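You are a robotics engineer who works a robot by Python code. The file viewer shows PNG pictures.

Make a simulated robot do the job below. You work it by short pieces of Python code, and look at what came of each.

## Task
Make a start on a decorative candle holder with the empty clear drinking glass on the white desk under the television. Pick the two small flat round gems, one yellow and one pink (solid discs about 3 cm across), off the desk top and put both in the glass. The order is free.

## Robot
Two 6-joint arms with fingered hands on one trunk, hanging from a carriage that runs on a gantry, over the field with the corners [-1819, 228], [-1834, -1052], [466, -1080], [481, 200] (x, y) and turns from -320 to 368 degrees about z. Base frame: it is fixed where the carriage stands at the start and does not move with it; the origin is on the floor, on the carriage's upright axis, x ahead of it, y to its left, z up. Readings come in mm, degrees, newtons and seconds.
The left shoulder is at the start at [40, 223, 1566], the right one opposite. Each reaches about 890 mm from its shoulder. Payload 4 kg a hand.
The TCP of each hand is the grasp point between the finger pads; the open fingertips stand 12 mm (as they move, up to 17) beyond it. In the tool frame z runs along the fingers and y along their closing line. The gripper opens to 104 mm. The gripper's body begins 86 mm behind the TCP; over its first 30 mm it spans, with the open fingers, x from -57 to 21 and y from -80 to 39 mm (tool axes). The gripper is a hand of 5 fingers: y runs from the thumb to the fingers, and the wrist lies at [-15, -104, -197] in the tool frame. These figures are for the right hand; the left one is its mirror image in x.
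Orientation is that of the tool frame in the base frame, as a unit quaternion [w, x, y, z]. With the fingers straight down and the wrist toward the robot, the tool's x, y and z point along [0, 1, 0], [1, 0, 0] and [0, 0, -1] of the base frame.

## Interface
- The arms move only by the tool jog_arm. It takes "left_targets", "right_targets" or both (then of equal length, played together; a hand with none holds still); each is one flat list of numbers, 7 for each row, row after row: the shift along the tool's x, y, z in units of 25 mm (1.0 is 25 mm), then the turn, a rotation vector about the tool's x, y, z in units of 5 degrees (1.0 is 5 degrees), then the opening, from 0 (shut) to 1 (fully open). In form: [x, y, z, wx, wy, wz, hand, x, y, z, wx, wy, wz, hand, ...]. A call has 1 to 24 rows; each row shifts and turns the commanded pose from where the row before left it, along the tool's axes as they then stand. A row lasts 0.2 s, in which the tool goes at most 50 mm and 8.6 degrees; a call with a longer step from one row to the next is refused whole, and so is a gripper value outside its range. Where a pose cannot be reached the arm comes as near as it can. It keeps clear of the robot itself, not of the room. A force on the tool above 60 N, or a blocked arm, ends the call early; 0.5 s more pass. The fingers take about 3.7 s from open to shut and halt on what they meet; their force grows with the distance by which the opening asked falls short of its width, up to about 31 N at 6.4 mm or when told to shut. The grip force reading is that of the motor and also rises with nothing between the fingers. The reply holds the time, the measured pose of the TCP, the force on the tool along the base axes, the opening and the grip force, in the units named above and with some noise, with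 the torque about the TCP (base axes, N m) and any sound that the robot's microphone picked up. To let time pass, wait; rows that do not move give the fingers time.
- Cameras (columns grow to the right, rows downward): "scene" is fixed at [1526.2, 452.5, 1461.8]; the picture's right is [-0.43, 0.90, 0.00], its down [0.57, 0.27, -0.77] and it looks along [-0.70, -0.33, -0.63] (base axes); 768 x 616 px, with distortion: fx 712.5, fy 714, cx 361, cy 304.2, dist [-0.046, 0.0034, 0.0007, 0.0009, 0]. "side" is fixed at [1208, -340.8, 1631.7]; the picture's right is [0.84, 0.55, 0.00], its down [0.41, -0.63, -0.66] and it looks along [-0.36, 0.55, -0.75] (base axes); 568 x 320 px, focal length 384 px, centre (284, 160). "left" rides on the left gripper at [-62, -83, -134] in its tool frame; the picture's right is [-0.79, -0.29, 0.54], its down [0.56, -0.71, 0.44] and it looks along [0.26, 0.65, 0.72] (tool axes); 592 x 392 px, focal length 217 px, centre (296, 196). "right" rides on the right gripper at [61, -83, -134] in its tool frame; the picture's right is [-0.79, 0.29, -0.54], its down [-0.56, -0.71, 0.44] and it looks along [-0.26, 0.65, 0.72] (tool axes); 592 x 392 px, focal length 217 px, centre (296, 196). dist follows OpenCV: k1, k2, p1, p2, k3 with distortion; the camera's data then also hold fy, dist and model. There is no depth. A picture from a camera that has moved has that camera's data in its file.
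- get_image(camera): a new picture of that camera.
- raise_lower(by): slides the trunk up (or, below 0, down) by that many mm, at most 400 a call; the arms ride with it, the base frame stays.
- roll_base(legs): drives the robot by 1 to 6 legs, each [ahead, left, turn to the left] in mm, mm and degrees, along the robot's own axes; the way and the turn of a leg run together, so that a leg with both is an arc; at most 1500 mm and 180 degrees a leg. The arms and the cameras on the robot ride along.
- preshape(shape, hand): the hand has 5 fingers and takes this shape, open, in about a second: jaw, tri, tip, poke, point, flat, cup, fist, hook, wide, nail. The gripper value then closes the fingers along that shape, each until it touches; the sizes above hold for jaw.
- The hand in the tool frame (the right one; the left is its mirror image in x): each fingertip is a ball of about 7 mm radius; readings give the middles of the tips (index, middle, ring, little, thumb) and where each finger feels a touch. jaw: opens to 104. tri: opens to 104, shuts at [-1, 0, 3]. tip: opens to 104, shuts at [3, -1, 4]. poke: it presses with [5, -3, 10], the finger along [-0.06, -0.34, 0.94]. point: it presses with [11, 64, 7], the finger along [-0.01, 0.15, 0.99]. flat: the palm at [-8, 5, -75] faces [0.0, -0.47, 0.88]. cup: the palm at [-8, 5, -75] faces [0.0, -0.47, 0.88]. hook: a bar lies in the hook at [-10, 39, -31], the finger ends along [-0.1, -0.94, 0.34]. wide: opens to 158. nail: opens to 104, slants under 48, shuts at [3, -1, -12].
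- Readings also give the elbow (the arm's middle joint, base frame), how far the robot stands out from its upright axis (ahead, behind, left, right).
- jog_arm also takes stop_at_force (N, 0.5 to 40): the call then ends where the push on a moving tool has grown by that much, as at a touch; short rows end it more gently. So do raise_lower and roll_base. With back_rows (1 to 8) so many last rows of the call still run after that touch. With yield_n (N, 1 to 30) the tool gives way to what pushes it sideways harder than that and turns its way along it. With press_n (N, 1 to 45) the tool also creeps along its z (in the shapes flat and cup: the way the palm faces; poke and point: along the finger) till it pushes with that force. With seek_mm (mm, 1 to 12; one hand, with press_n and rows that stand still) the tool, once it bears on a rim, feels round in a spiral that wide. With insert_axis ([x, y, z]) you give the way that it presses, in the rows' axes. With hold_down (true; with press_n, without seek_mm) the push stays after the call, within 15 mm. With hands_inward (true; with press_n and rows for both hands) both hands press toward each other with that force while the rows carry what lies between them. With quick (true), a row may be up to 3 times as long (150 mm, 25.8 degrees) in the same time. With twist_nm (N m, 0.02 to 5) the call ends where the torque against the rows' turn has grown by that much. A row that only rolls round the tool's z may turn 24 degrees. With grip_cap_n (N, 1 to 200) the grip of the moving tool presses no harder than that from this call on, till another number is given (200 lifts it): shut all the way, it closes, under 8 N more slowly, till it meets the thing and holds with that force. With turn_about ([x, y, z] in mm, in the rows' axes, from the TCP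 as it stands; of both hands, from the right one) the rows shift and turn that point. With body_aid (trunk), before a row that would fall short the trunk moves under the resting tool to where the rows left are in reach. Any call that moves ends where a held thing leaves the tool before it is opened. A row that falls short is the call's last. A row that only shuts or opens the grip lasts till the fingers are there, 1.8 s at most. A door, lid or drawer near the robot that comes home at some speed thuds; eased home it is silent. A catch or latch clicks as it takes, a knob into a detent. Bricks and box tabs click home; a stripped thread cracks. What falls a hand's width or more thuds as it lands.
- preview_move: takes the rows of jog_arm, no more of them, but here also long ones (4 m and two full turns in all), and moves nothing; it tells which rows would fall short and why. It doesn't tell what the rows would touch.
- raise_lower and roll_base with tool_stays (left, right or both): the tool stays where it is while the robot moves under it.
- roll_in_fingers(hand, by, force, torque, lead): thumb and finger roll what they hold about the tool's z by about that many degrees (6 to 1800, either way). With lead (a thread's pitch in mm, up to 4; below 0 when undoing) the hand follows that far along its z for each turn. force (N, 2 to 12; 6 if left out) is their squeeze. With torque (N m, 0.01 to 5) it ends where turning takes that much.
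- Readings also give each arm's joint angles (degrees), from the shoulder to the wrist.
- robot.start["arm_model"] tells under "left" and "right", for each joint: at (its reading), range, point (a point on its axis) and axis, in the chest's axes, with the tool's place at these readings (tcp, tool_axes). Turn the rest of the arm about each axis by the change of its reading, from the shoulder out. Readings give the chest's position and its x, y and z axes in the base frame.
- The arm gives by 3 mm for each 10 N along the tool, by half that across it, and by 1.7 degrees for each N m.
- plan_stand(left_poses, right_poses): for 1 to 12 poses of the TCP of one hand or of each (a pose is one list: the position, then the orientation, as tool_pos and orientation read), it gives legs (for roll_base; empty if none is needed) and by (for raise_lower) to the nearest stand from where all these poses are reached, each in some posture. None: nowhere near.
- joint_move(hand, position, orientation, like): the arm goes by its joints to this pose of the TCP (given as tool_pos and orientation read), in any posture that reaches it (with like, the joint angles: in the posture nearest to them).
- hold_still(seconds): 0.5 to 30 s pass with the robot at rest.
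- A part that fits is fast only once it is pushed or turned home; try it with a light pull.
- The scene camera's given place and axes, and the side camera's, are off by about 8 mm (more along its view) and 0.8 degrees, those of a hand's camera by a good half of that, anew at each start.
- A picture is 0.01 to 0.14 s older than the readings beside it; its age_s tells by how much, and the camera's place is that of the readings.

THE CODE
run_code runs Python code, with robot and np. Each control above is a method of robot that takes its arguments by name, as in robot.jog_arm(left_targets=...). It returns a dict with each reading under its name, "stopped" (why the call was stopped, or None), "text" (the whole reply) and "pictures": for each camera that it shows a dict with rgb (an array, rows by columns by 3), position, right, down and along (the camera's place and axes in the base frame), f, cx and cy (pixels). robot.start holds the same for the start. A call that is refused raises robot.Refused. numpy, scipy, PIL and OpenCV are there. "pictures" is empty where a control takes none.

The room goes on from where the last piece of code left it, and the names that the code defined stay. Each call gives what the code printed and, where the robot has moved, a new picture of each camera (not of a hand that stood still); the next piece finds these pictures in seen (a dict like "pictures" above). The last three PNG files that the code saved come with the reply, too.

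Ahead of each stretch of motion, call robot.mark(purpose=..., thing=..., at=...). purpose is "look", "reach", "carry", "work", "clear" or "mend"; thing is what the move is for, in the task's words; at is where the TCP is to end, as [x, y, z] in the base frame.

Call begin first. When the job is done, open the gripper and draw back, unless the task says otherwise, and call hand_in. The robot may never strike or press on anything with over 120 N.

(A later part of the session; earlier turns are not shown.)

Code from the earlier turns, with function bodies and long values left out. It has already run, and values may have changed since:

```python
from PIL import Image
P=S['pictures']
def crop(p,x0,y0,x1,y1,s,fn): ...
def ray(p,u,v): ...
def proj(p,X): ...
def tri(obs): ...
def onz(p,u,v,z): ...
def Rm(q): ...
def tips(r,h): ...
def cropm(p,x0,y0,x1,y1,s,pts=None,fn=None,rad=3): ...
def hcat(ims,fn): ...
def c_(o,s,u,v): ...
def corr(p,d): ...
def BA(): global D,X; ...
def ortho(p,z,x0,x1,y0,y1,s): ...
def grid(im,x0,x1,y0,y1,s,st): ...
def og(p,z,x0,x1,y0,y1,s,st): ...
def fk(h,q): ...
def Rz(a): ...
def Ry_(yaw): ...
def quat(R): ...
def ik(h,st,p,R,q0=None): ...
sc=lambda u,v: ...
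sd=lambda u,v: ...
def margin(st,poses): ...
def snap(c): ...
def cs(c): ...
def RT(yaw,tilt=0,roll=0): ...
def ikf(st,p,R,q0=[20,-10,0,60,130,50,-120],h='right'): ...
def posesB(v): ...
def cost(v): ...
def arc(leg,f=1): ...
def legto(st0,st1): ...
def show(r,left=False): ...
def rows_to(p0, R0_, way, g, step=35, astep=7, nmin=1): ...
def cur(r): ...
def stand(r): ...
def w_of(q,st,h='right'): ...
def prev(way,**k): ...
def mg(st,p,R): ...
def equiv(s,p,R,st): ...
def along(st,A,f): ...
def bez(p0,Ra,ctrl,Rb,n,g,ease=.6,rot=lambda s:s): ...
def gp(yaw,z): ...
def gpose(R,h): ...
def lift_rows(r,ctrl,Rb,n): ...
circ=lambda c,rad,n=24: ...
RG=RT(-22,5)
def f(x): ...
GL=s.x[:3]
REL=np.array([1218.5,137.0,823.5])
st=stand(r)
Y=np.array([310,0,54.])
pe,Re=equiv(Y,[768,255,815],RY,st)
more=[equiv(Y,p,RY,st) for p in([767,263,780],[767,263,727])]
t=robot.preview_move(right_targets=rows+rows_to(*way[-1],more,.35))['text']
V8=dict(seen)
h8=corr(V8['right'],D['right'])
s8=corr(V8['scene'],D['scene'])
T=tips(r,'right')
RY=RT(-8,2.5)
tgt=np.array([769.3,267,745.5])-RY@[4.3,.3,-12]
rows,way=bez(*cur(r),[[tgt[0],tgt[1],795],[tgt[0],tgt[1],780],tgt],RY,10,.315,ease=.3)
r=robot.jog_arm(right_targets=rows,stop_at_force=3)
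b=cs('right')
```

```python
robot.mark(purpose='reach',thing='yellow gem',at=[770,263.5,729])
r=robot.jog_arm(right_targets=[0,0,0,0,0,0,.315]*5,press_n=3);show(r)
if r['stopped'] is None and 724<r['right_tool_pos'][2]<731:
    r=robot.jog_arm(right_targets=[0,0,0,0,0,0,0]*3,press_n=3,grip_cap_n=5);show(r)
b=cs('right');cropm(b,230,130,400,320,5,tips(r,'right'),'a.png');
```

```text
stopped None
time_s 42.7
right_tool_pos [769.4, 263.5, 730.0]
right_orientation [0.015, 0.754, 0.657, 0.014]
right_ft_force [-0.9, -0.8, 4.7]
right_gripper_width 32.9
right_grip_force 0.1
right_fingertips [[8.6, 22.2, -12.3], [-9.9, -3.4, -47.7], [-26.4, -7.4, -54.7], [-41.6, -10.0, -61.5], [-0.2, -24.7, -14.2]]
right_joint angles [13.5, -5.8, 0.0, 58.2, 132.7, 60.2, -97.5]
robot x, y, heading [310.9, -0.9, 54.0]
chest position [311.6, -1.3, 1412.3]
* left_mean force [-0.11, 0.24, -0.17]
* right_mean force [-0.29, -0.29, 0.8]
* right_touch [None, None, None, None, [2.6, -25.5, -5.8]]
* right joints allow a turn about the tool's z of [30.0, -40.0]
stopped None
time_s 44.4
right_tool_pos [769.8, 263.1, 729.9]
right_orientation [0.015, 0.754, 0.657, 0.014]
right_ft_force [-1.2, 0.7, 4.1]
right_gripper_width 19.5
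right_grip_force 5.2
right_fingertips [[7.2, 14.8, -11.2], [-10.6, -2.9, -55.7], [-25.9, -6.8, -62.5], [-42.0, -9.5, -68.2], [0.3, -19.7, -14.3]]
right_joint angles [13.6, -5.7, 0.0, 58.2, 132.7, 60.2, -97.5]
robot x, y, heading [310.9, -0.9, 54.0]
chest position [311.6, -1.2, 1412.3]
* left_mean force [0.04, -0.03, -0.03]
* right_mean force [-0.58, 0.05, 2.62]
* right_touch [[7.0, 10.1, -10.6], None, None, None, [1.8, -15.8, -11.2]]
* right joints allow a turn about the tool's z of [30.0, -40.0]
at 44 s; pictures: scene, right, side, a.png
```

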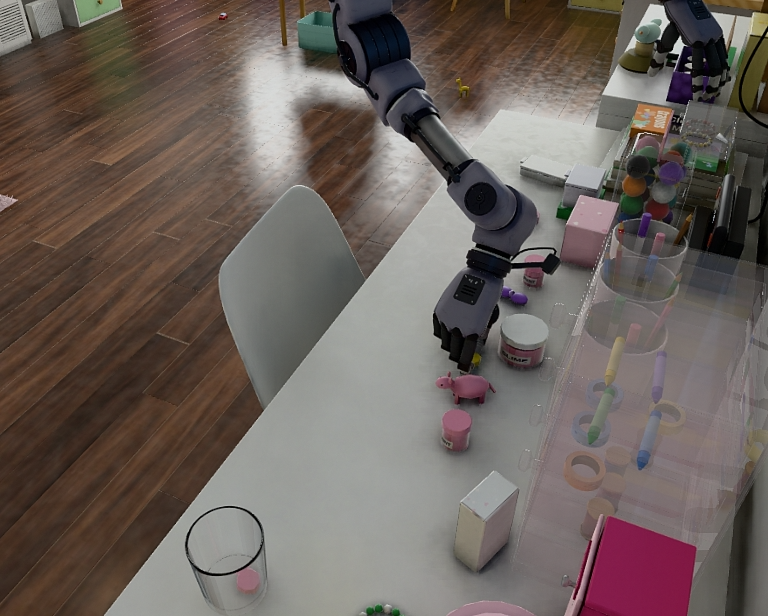

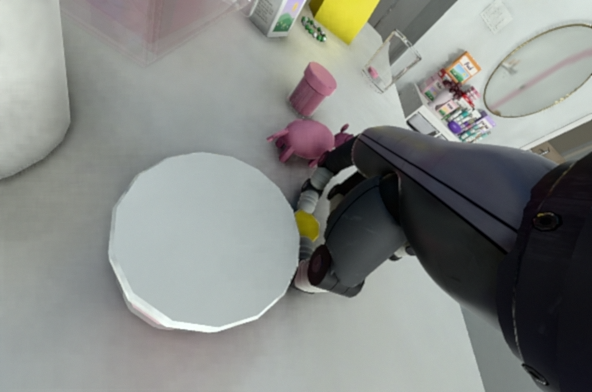

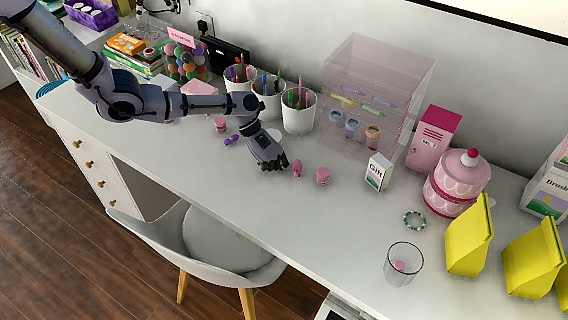

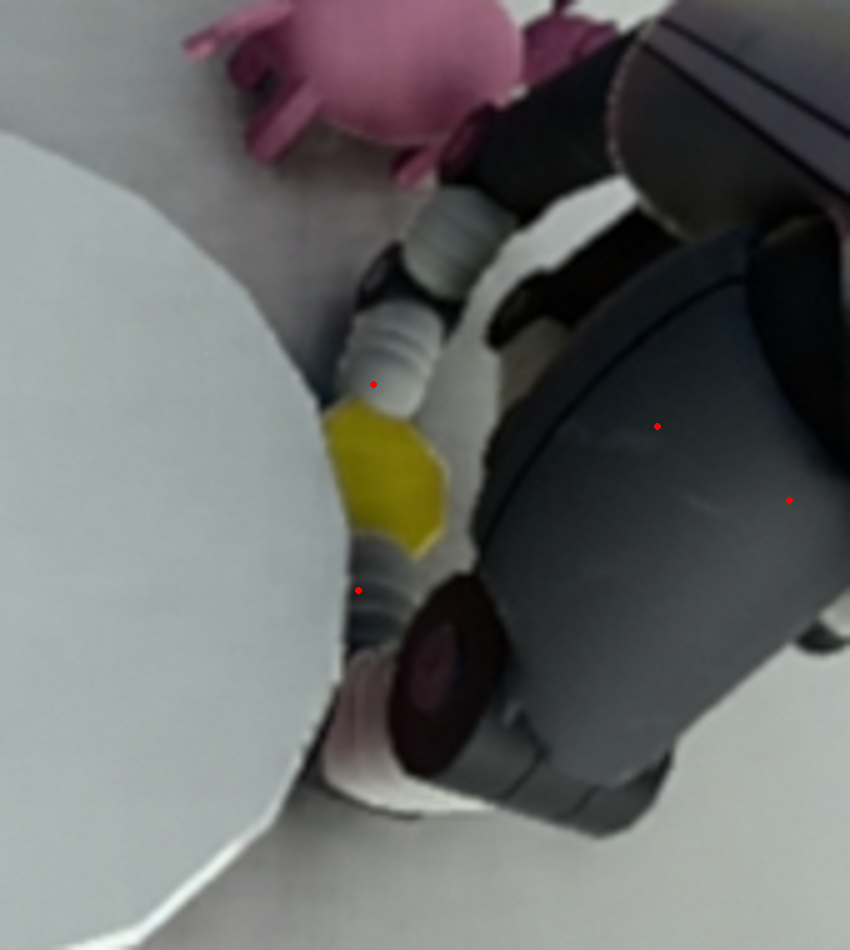

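```python
st=stand(r);G=np.array([472,-8,53.])
pe,Re=equiv(G,[1212,138,852],RG,st);print(pe)
rows,way=lift_rows(r,[[770,255,870],[860,225,852],pe],Re,15)
print(np.array([w[0] for w in way]).round())
t=robot.preview_move(right_targets=rows)['text'];print(t)
if t.startswith('every'):
    robot.mark(purpose='carry',thing='yellow gem',at=[float(v) for v in REL])
    r=robot.jog_arm(right_targets=rows);show(r)
```

```text
[1049.33758315  155.83266667  852.        ]
[[ 770.  262.  776.]
 [ 773.  260.  793.]
 [ 781.  255.  813.]
 [ 796.  249.  830.]
 [ 818.  240.  842.]
 [ 844.  231.  848.]
 [ 871.  221.  852.]
 [ 898.  211.  853.]
 [ 925.  201.  853.]
 [ 952.  191.  853.]
 [ 976.  182.  853.]
 [ 999.  174.  852.]
 [1019.  167.  852.]
 [1036.  161.  852.]
 [1049.  156.  852.]]
every row is in reach
right fingertips at the last pose, as now bent (base frame): [[1065.0, 157.0, 864.0], [1039.0, 149.0, 906.0], [1028.0, 135.0, 914.0], [1020.0, 121.0, 919.0], [1030.0, 163.0, 864.0]]
stopped None
time_s 48.7
right_tool_pos [1049.6, 155.2, 849.6]
right_orientation [0.035, 0.824, 0.564, 0.027]
right_ft_force [-0.3, 0.0, 0.4]
right_gripper_width 18.7
right_grip_force 4.9
right_fingertips [[7.2, 14.8, -11.2], [-10.3, -1.5, -57.6], [-27.5, -5.1, -64.1], [-43.2, -8.4, -68.3], [0.6, -19.5, -12.9]]
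right_joint angles [28.4, 22.7, 0.0, 51.5, 159.8, 64.8, -107.0]
robot x, y, heading [310.9, -0.9, 54.0]
chest position [311.7, -1.4, 1412.2]
* right_touch [[5.8, 9.4, -11.3], None, None, None, [0.2, -13.9, -12.8]]
* right joints allow a turn about the tool's z of [20.0, -10.0]
at 49 s; pictures: scene, right, side
```

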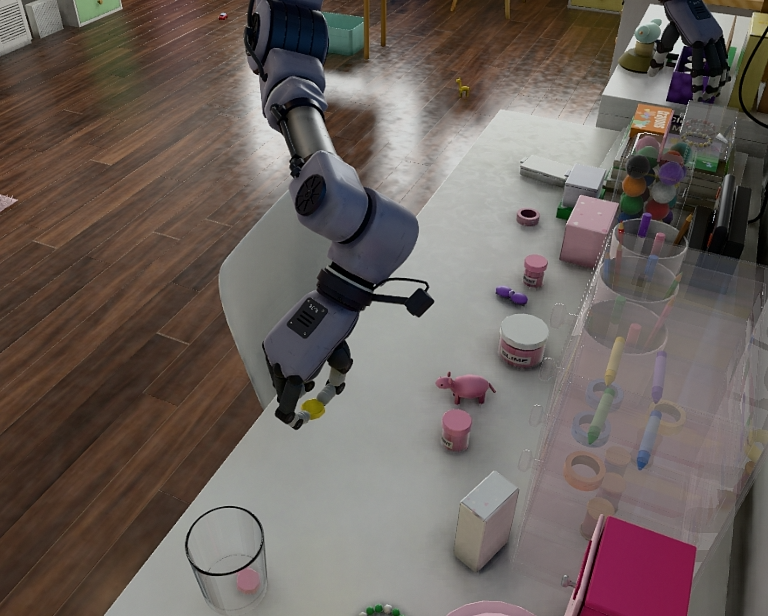

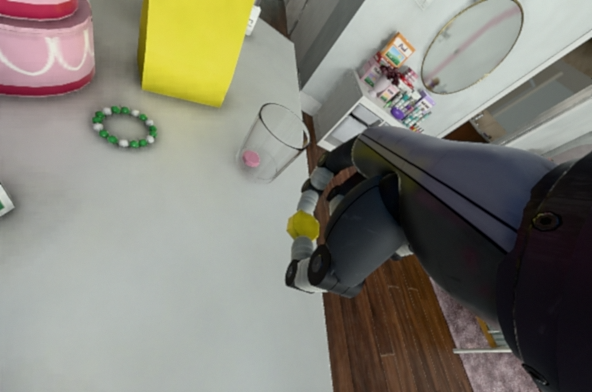

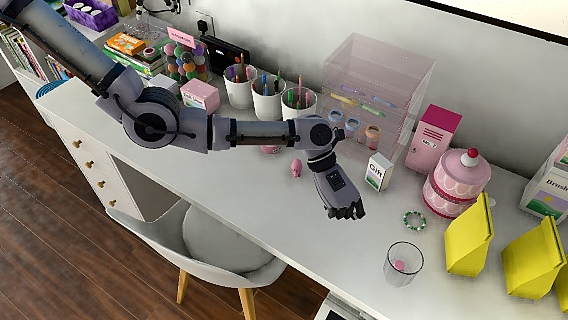

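```python
r=robot.roll_base(legs=[legto(np.array(stand(r)[:3]),G)]);show(r)
pt,Rt=cur(r);pts=np.vstack([tips(r,'right')[[0,4]],circ(GL,38.8)])
hcat([cropm(cs('right'),190,150,360,320,4,pts,None,2),cropm(cs('scene'),130,440,300,616,4,pts,None,2)],'a.png')
```

```text
stopped None
time_s 50.7
right_tool_pos [1211.3, 138.9, 851.4]
right_orientation [0.036, 0.828, 0.559, 0.028]
right_ft_force [-0.1, -0.4, -0.5]
right_gripper_width 18.6
right_grip_force 5.1
right_fingertips [[7.2, 14.8, -11.2], [-10.3, -1.5, -57.6], [-27.5, -5.1, -64.1], [-43.2, -8.4, -68.3], [0.6, -19.5, -12.9]]
right_joint angles [28.2, 22.7, 0.0, 51.8, 159.8, 64.9, -107.0]
robot x, y, heading [471.8, -7.2, 53.1]
chest position [470.2, -6.7, 1412.6]
* right_touch [[6.1, 10.1, -12.6], None, None, None, [2.4, -13.8, -12.5]]
at 51 s; pictures: scene, right, left, side, a.png
```

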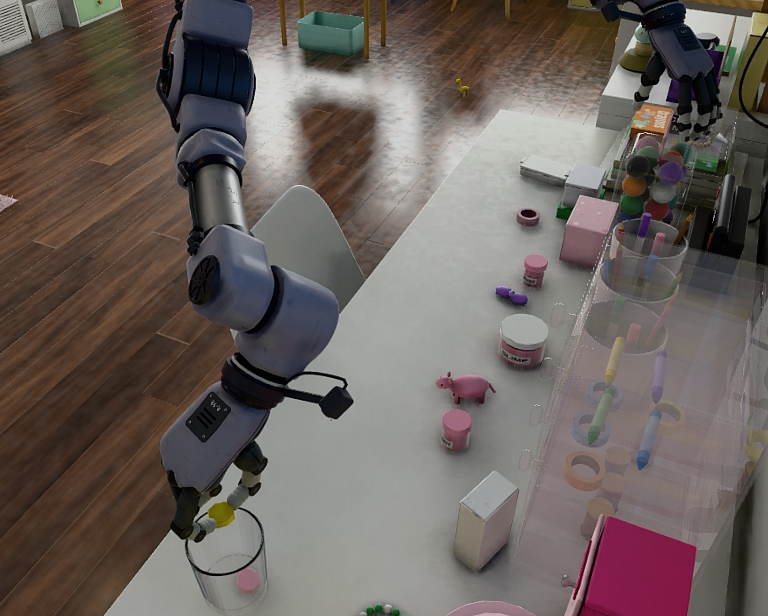

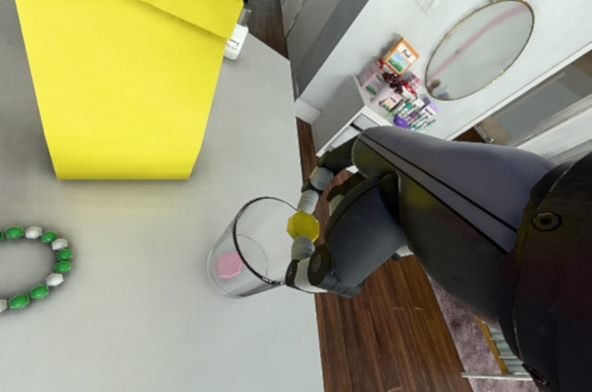

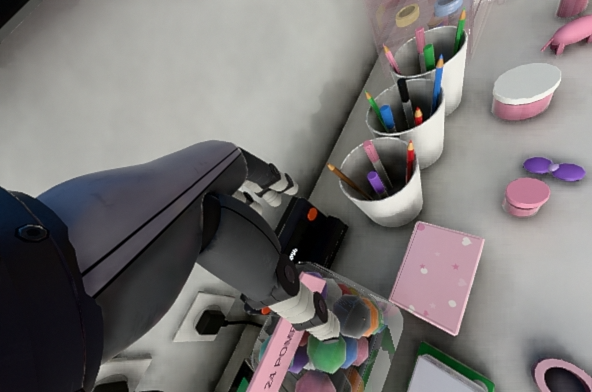

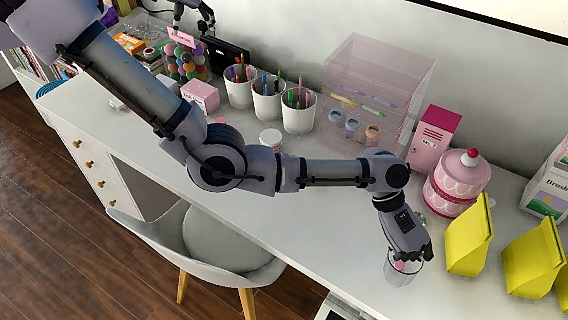

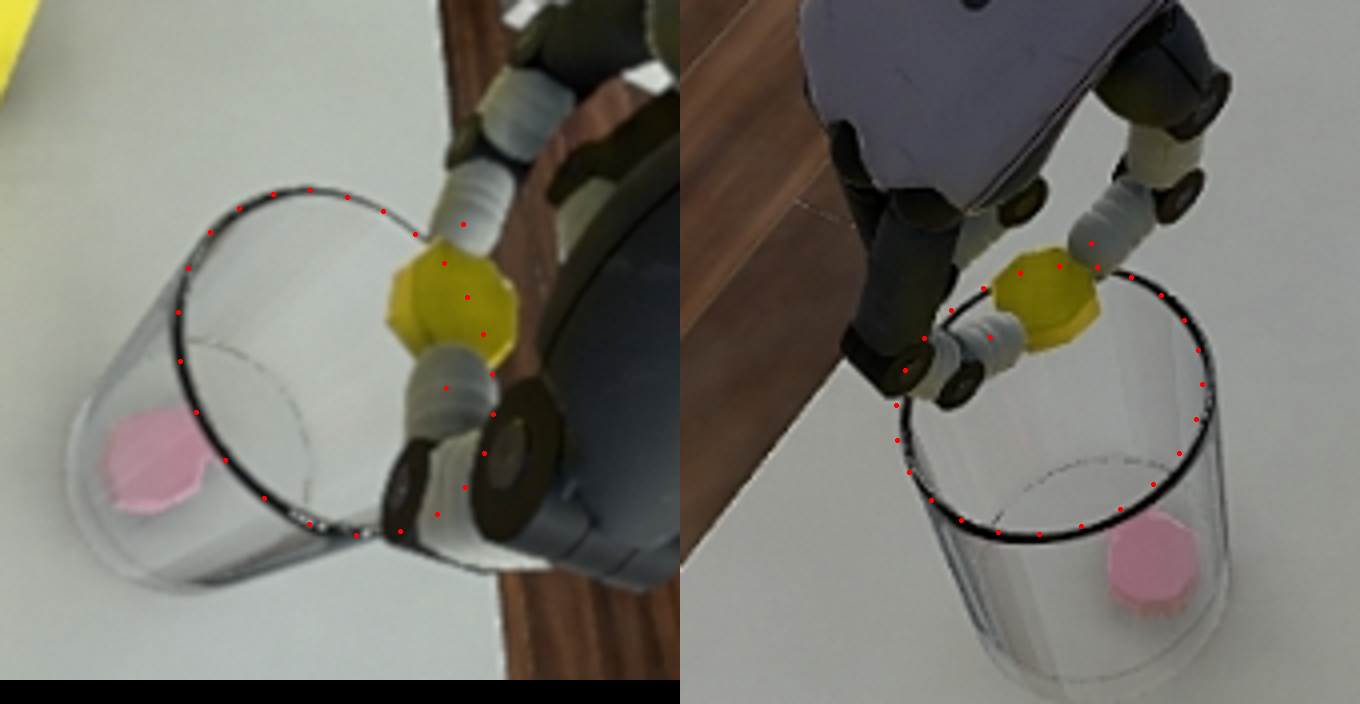

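```python
REL2=np.array([1221,134,824.5])
rows,way=bez(*cur(r),[REL2],cur(r)[1],4,0)
robot.mark(purpose='carry',thing='yellow gem',at=[float(v) for v in REL2])
r=robot.jog_arm(right_targets=rows,stop_at_force=2.5);show(r)
if r['stopped'] is None:
    robot.mark(purpose='clear',thing='yellow gem',at=[float(v) for v in REL2])
    r=robot.jog_arm(right_targets=[0,0,0,0,0,0,.33]);show(r)
hcat([cropm(cs('right'),190,150,360,320,4),cropm(cs('scene'),130,440,300,616,4)],'a.png')
```

```text
stopped None
time_s 52.3
right_tool_pos [1221.4, 135.2, 825.0]
right_orientation [0.035, 0.828, 0.559, 0.029]
right_ft_force [0.1, -0.1, 0.5]
right_gripper_width 19.6
right_grip_force 5.1
right_fingertips [[7.4, 14.1, -11.9], [-10.3, -1.5, -57.6], [-27.5, -5.1, -64.1], [-43.2, -8.4, -68.3], [0.6, -19.5, -12.9]]
right_joint angles [33.1, 22.0, 0.0, 38.7, 156.6, 56.7, -104.1]
robot x, y, heading [472.0, -7.2, 53.1]
chest position [470.4, -6.6, 1412.6]
* right_touch [[6.0, 9.7, -10.8], None, None, None, [0.9, -14.7, -12.6]]
* right joints allow a turn about the tool's z of [10.0, -10.0]
stopped None
time_s 53.8
right_tool_pos [1221.2, 135.1, 825.0]
right_orientation [0.037, 0.828, 0.559, 0.028]
right_ft_force [-0.2, 0.9, 0.1]
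right_gripper_width 34.3
right_grip_force 0.1
right_fingertips [[7.4, 23.8, -12.1], [-10.1, -4.5, -47.8], [-26.4, -7.3, -56.0], [-42.1, -10.3, -62.9], [-0.1, -24.8, -13.1]]
right_joint angles [33.1, 21.9, 0.0, 38.8, 156.6, 56.7, -104.2]
robot x, y, heading [472.0, -7.2, 53.1]
chest position [470.3, -6.7, 1412.6]
* left_mean force [0.12, 0.15, 0.24]
* right_mean force [-0.02, 0.06, 0.03]
* right joints allow a turn about the tool's z of [10.0, -10.0]
at 54 s; pictures: scene, right, side, a.png
```

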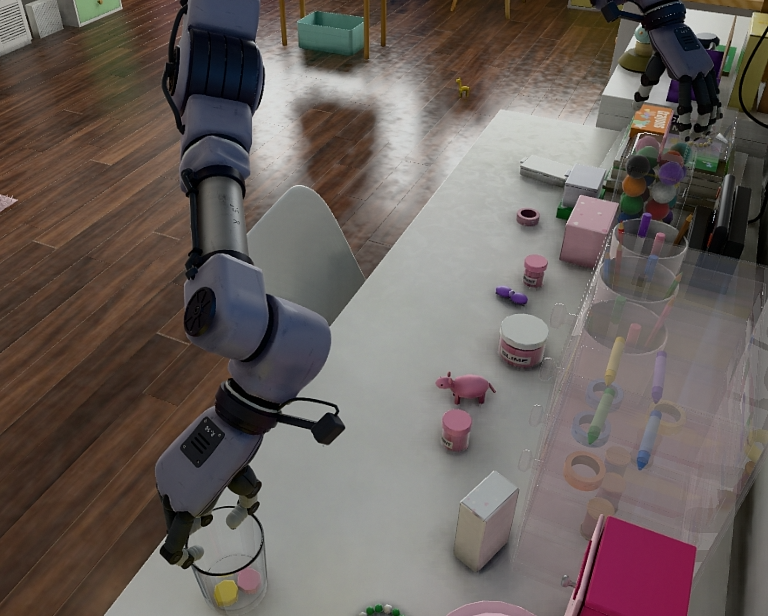

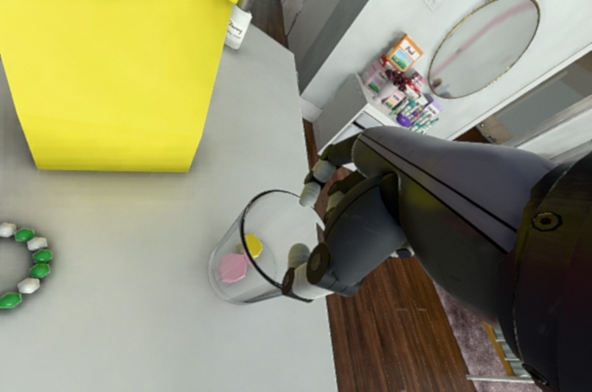

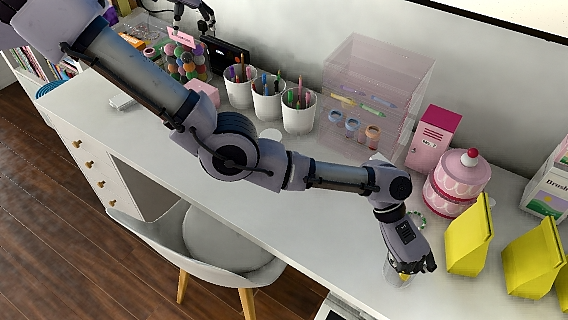

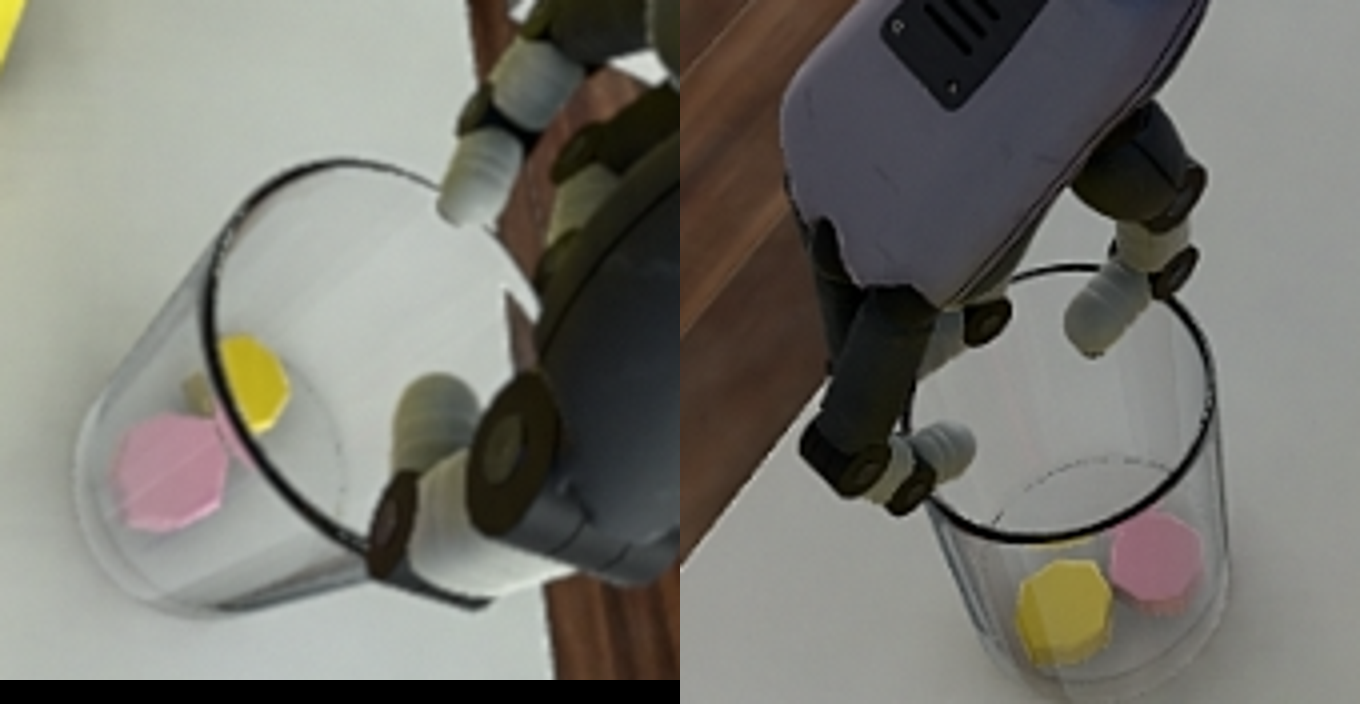

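```python
END=[1010,140,915]
rows,way=bez(*cur(r),[[1205,137,900],END],RT(-22,5),14,lambda s:.33 if s<.15 else 1.0)
t=robot.preview_move(right_targets=rows)['text'];print(t)
if t.startswith('every'):
    robot.mark(purpose='clear',thing='drinking glass',at=END)
    r=robot.jog_arm(right_targets=rows);show(r,True)
now=snap('scene')
d=np.abs(now['rgb'].astype(int)-P['scene']['rgb']).max(2)
hcat([Image.fromarray(np.clip(d*3,0,255).astype(np.uint8)).convert('RGB'),cropm(now,160,480,300,616,4)],'a.png')
```

```text
every row is in reach
right fingertips at the last pose, as now bent (base frame): [[1034.0, 138.0, 929.0], [999.0, 132.0, 962.0], [990.0, 119.0, 970.0], [981.0, 105.0, 976.0], [986.0, 148.0, 926.0]]
stopped None
time_s 57.1
right_tool_pos [1008.8, 136.9, 915.7]
right_orientation [0.036, 0.828, 0.559, 0.024]
right_ft_force [-0.3, 0.3, 0.0]
right_gripper_width 97.5
right_grip_force 0.1
right_fingertips [[10.8, 56.5, 2.9], [-9.9, -4.5, -47.3], [-26.0, -7.2, -54.5], [-42.0, -10.3, -61.7], [0.4, -58.9, 0.7]]
right_joint angles [1.7, 11.4, 0.0, 106.4, 150.8, 95.6, -110.4]
robot x, y, heading [472.0, -7.2, 53.1]
chest position [470.4, -6.7, 1412.6]
left_tool_pos [364.8, 430.2, 978.7]
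left_joint angles [-46.1, 43.5, 0.0, 137.1, 7.4, -51.4, 36.9]
left_elbow [31.7, 177.3, 1215.8]
left_ft_force [0.1, 0.8, -0.3]
* right joints allow a turn about the tool's z of [30.0, -20.0]
at 58 s; pictures: scene, right, side, a.png
```

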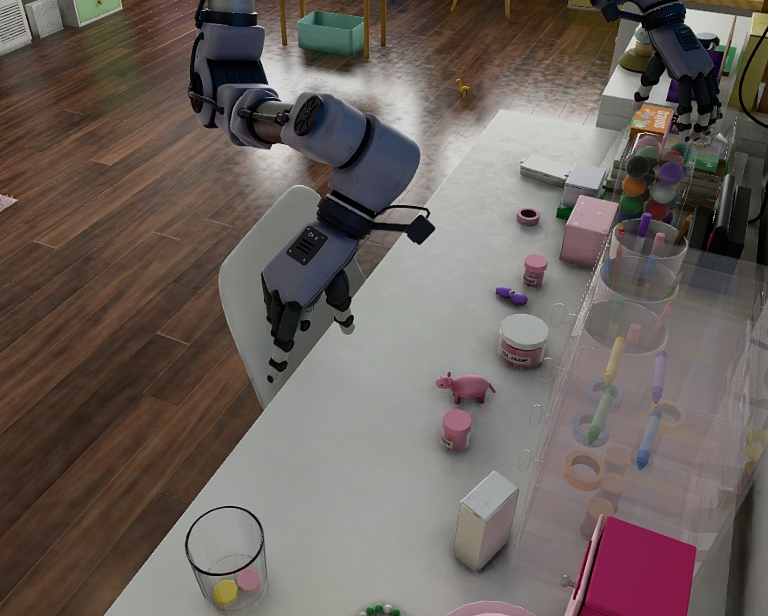

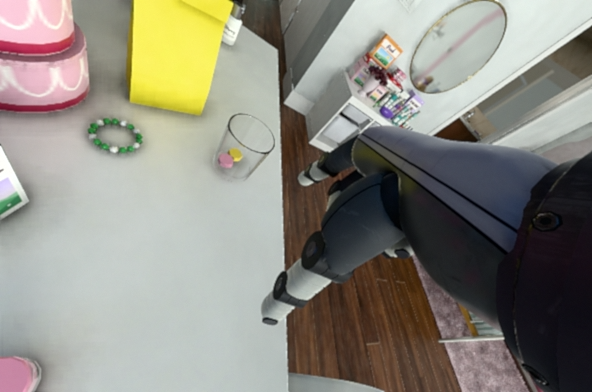

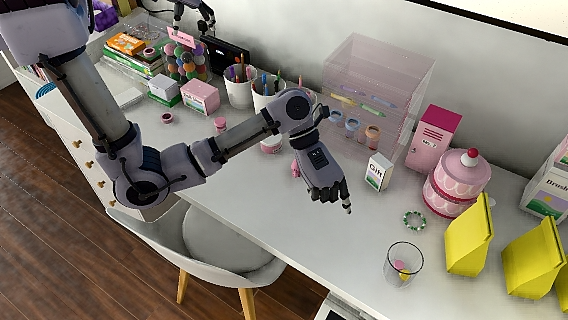

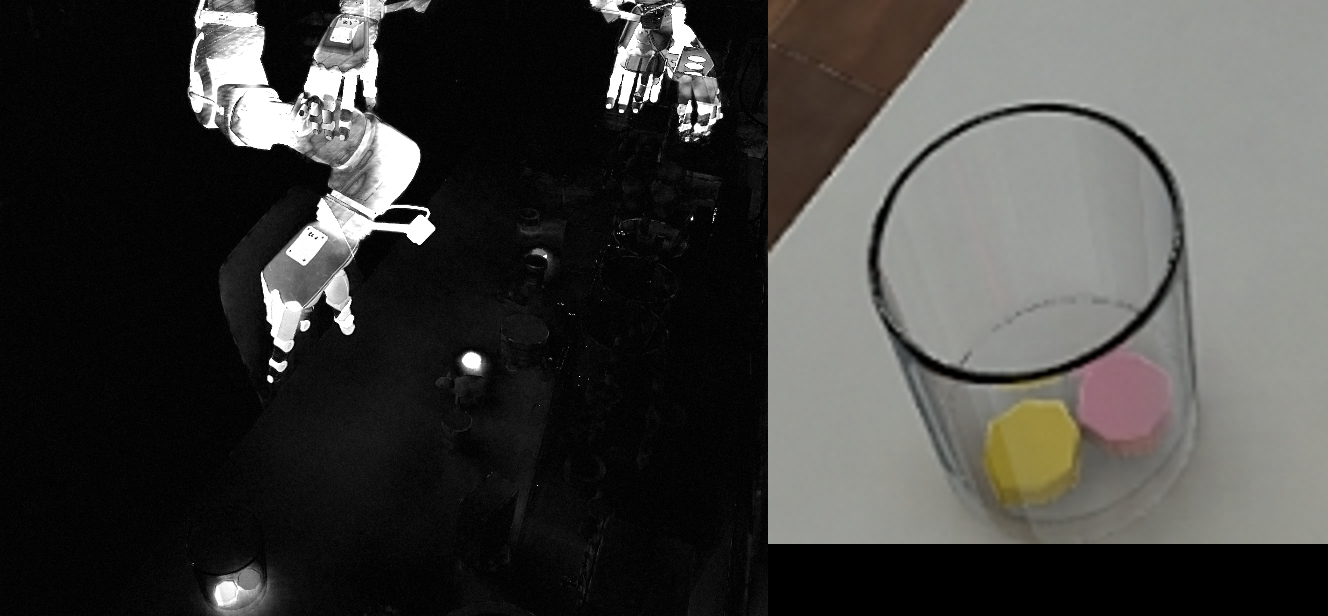

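Request:
hand_in()

```text
Handed in.
```

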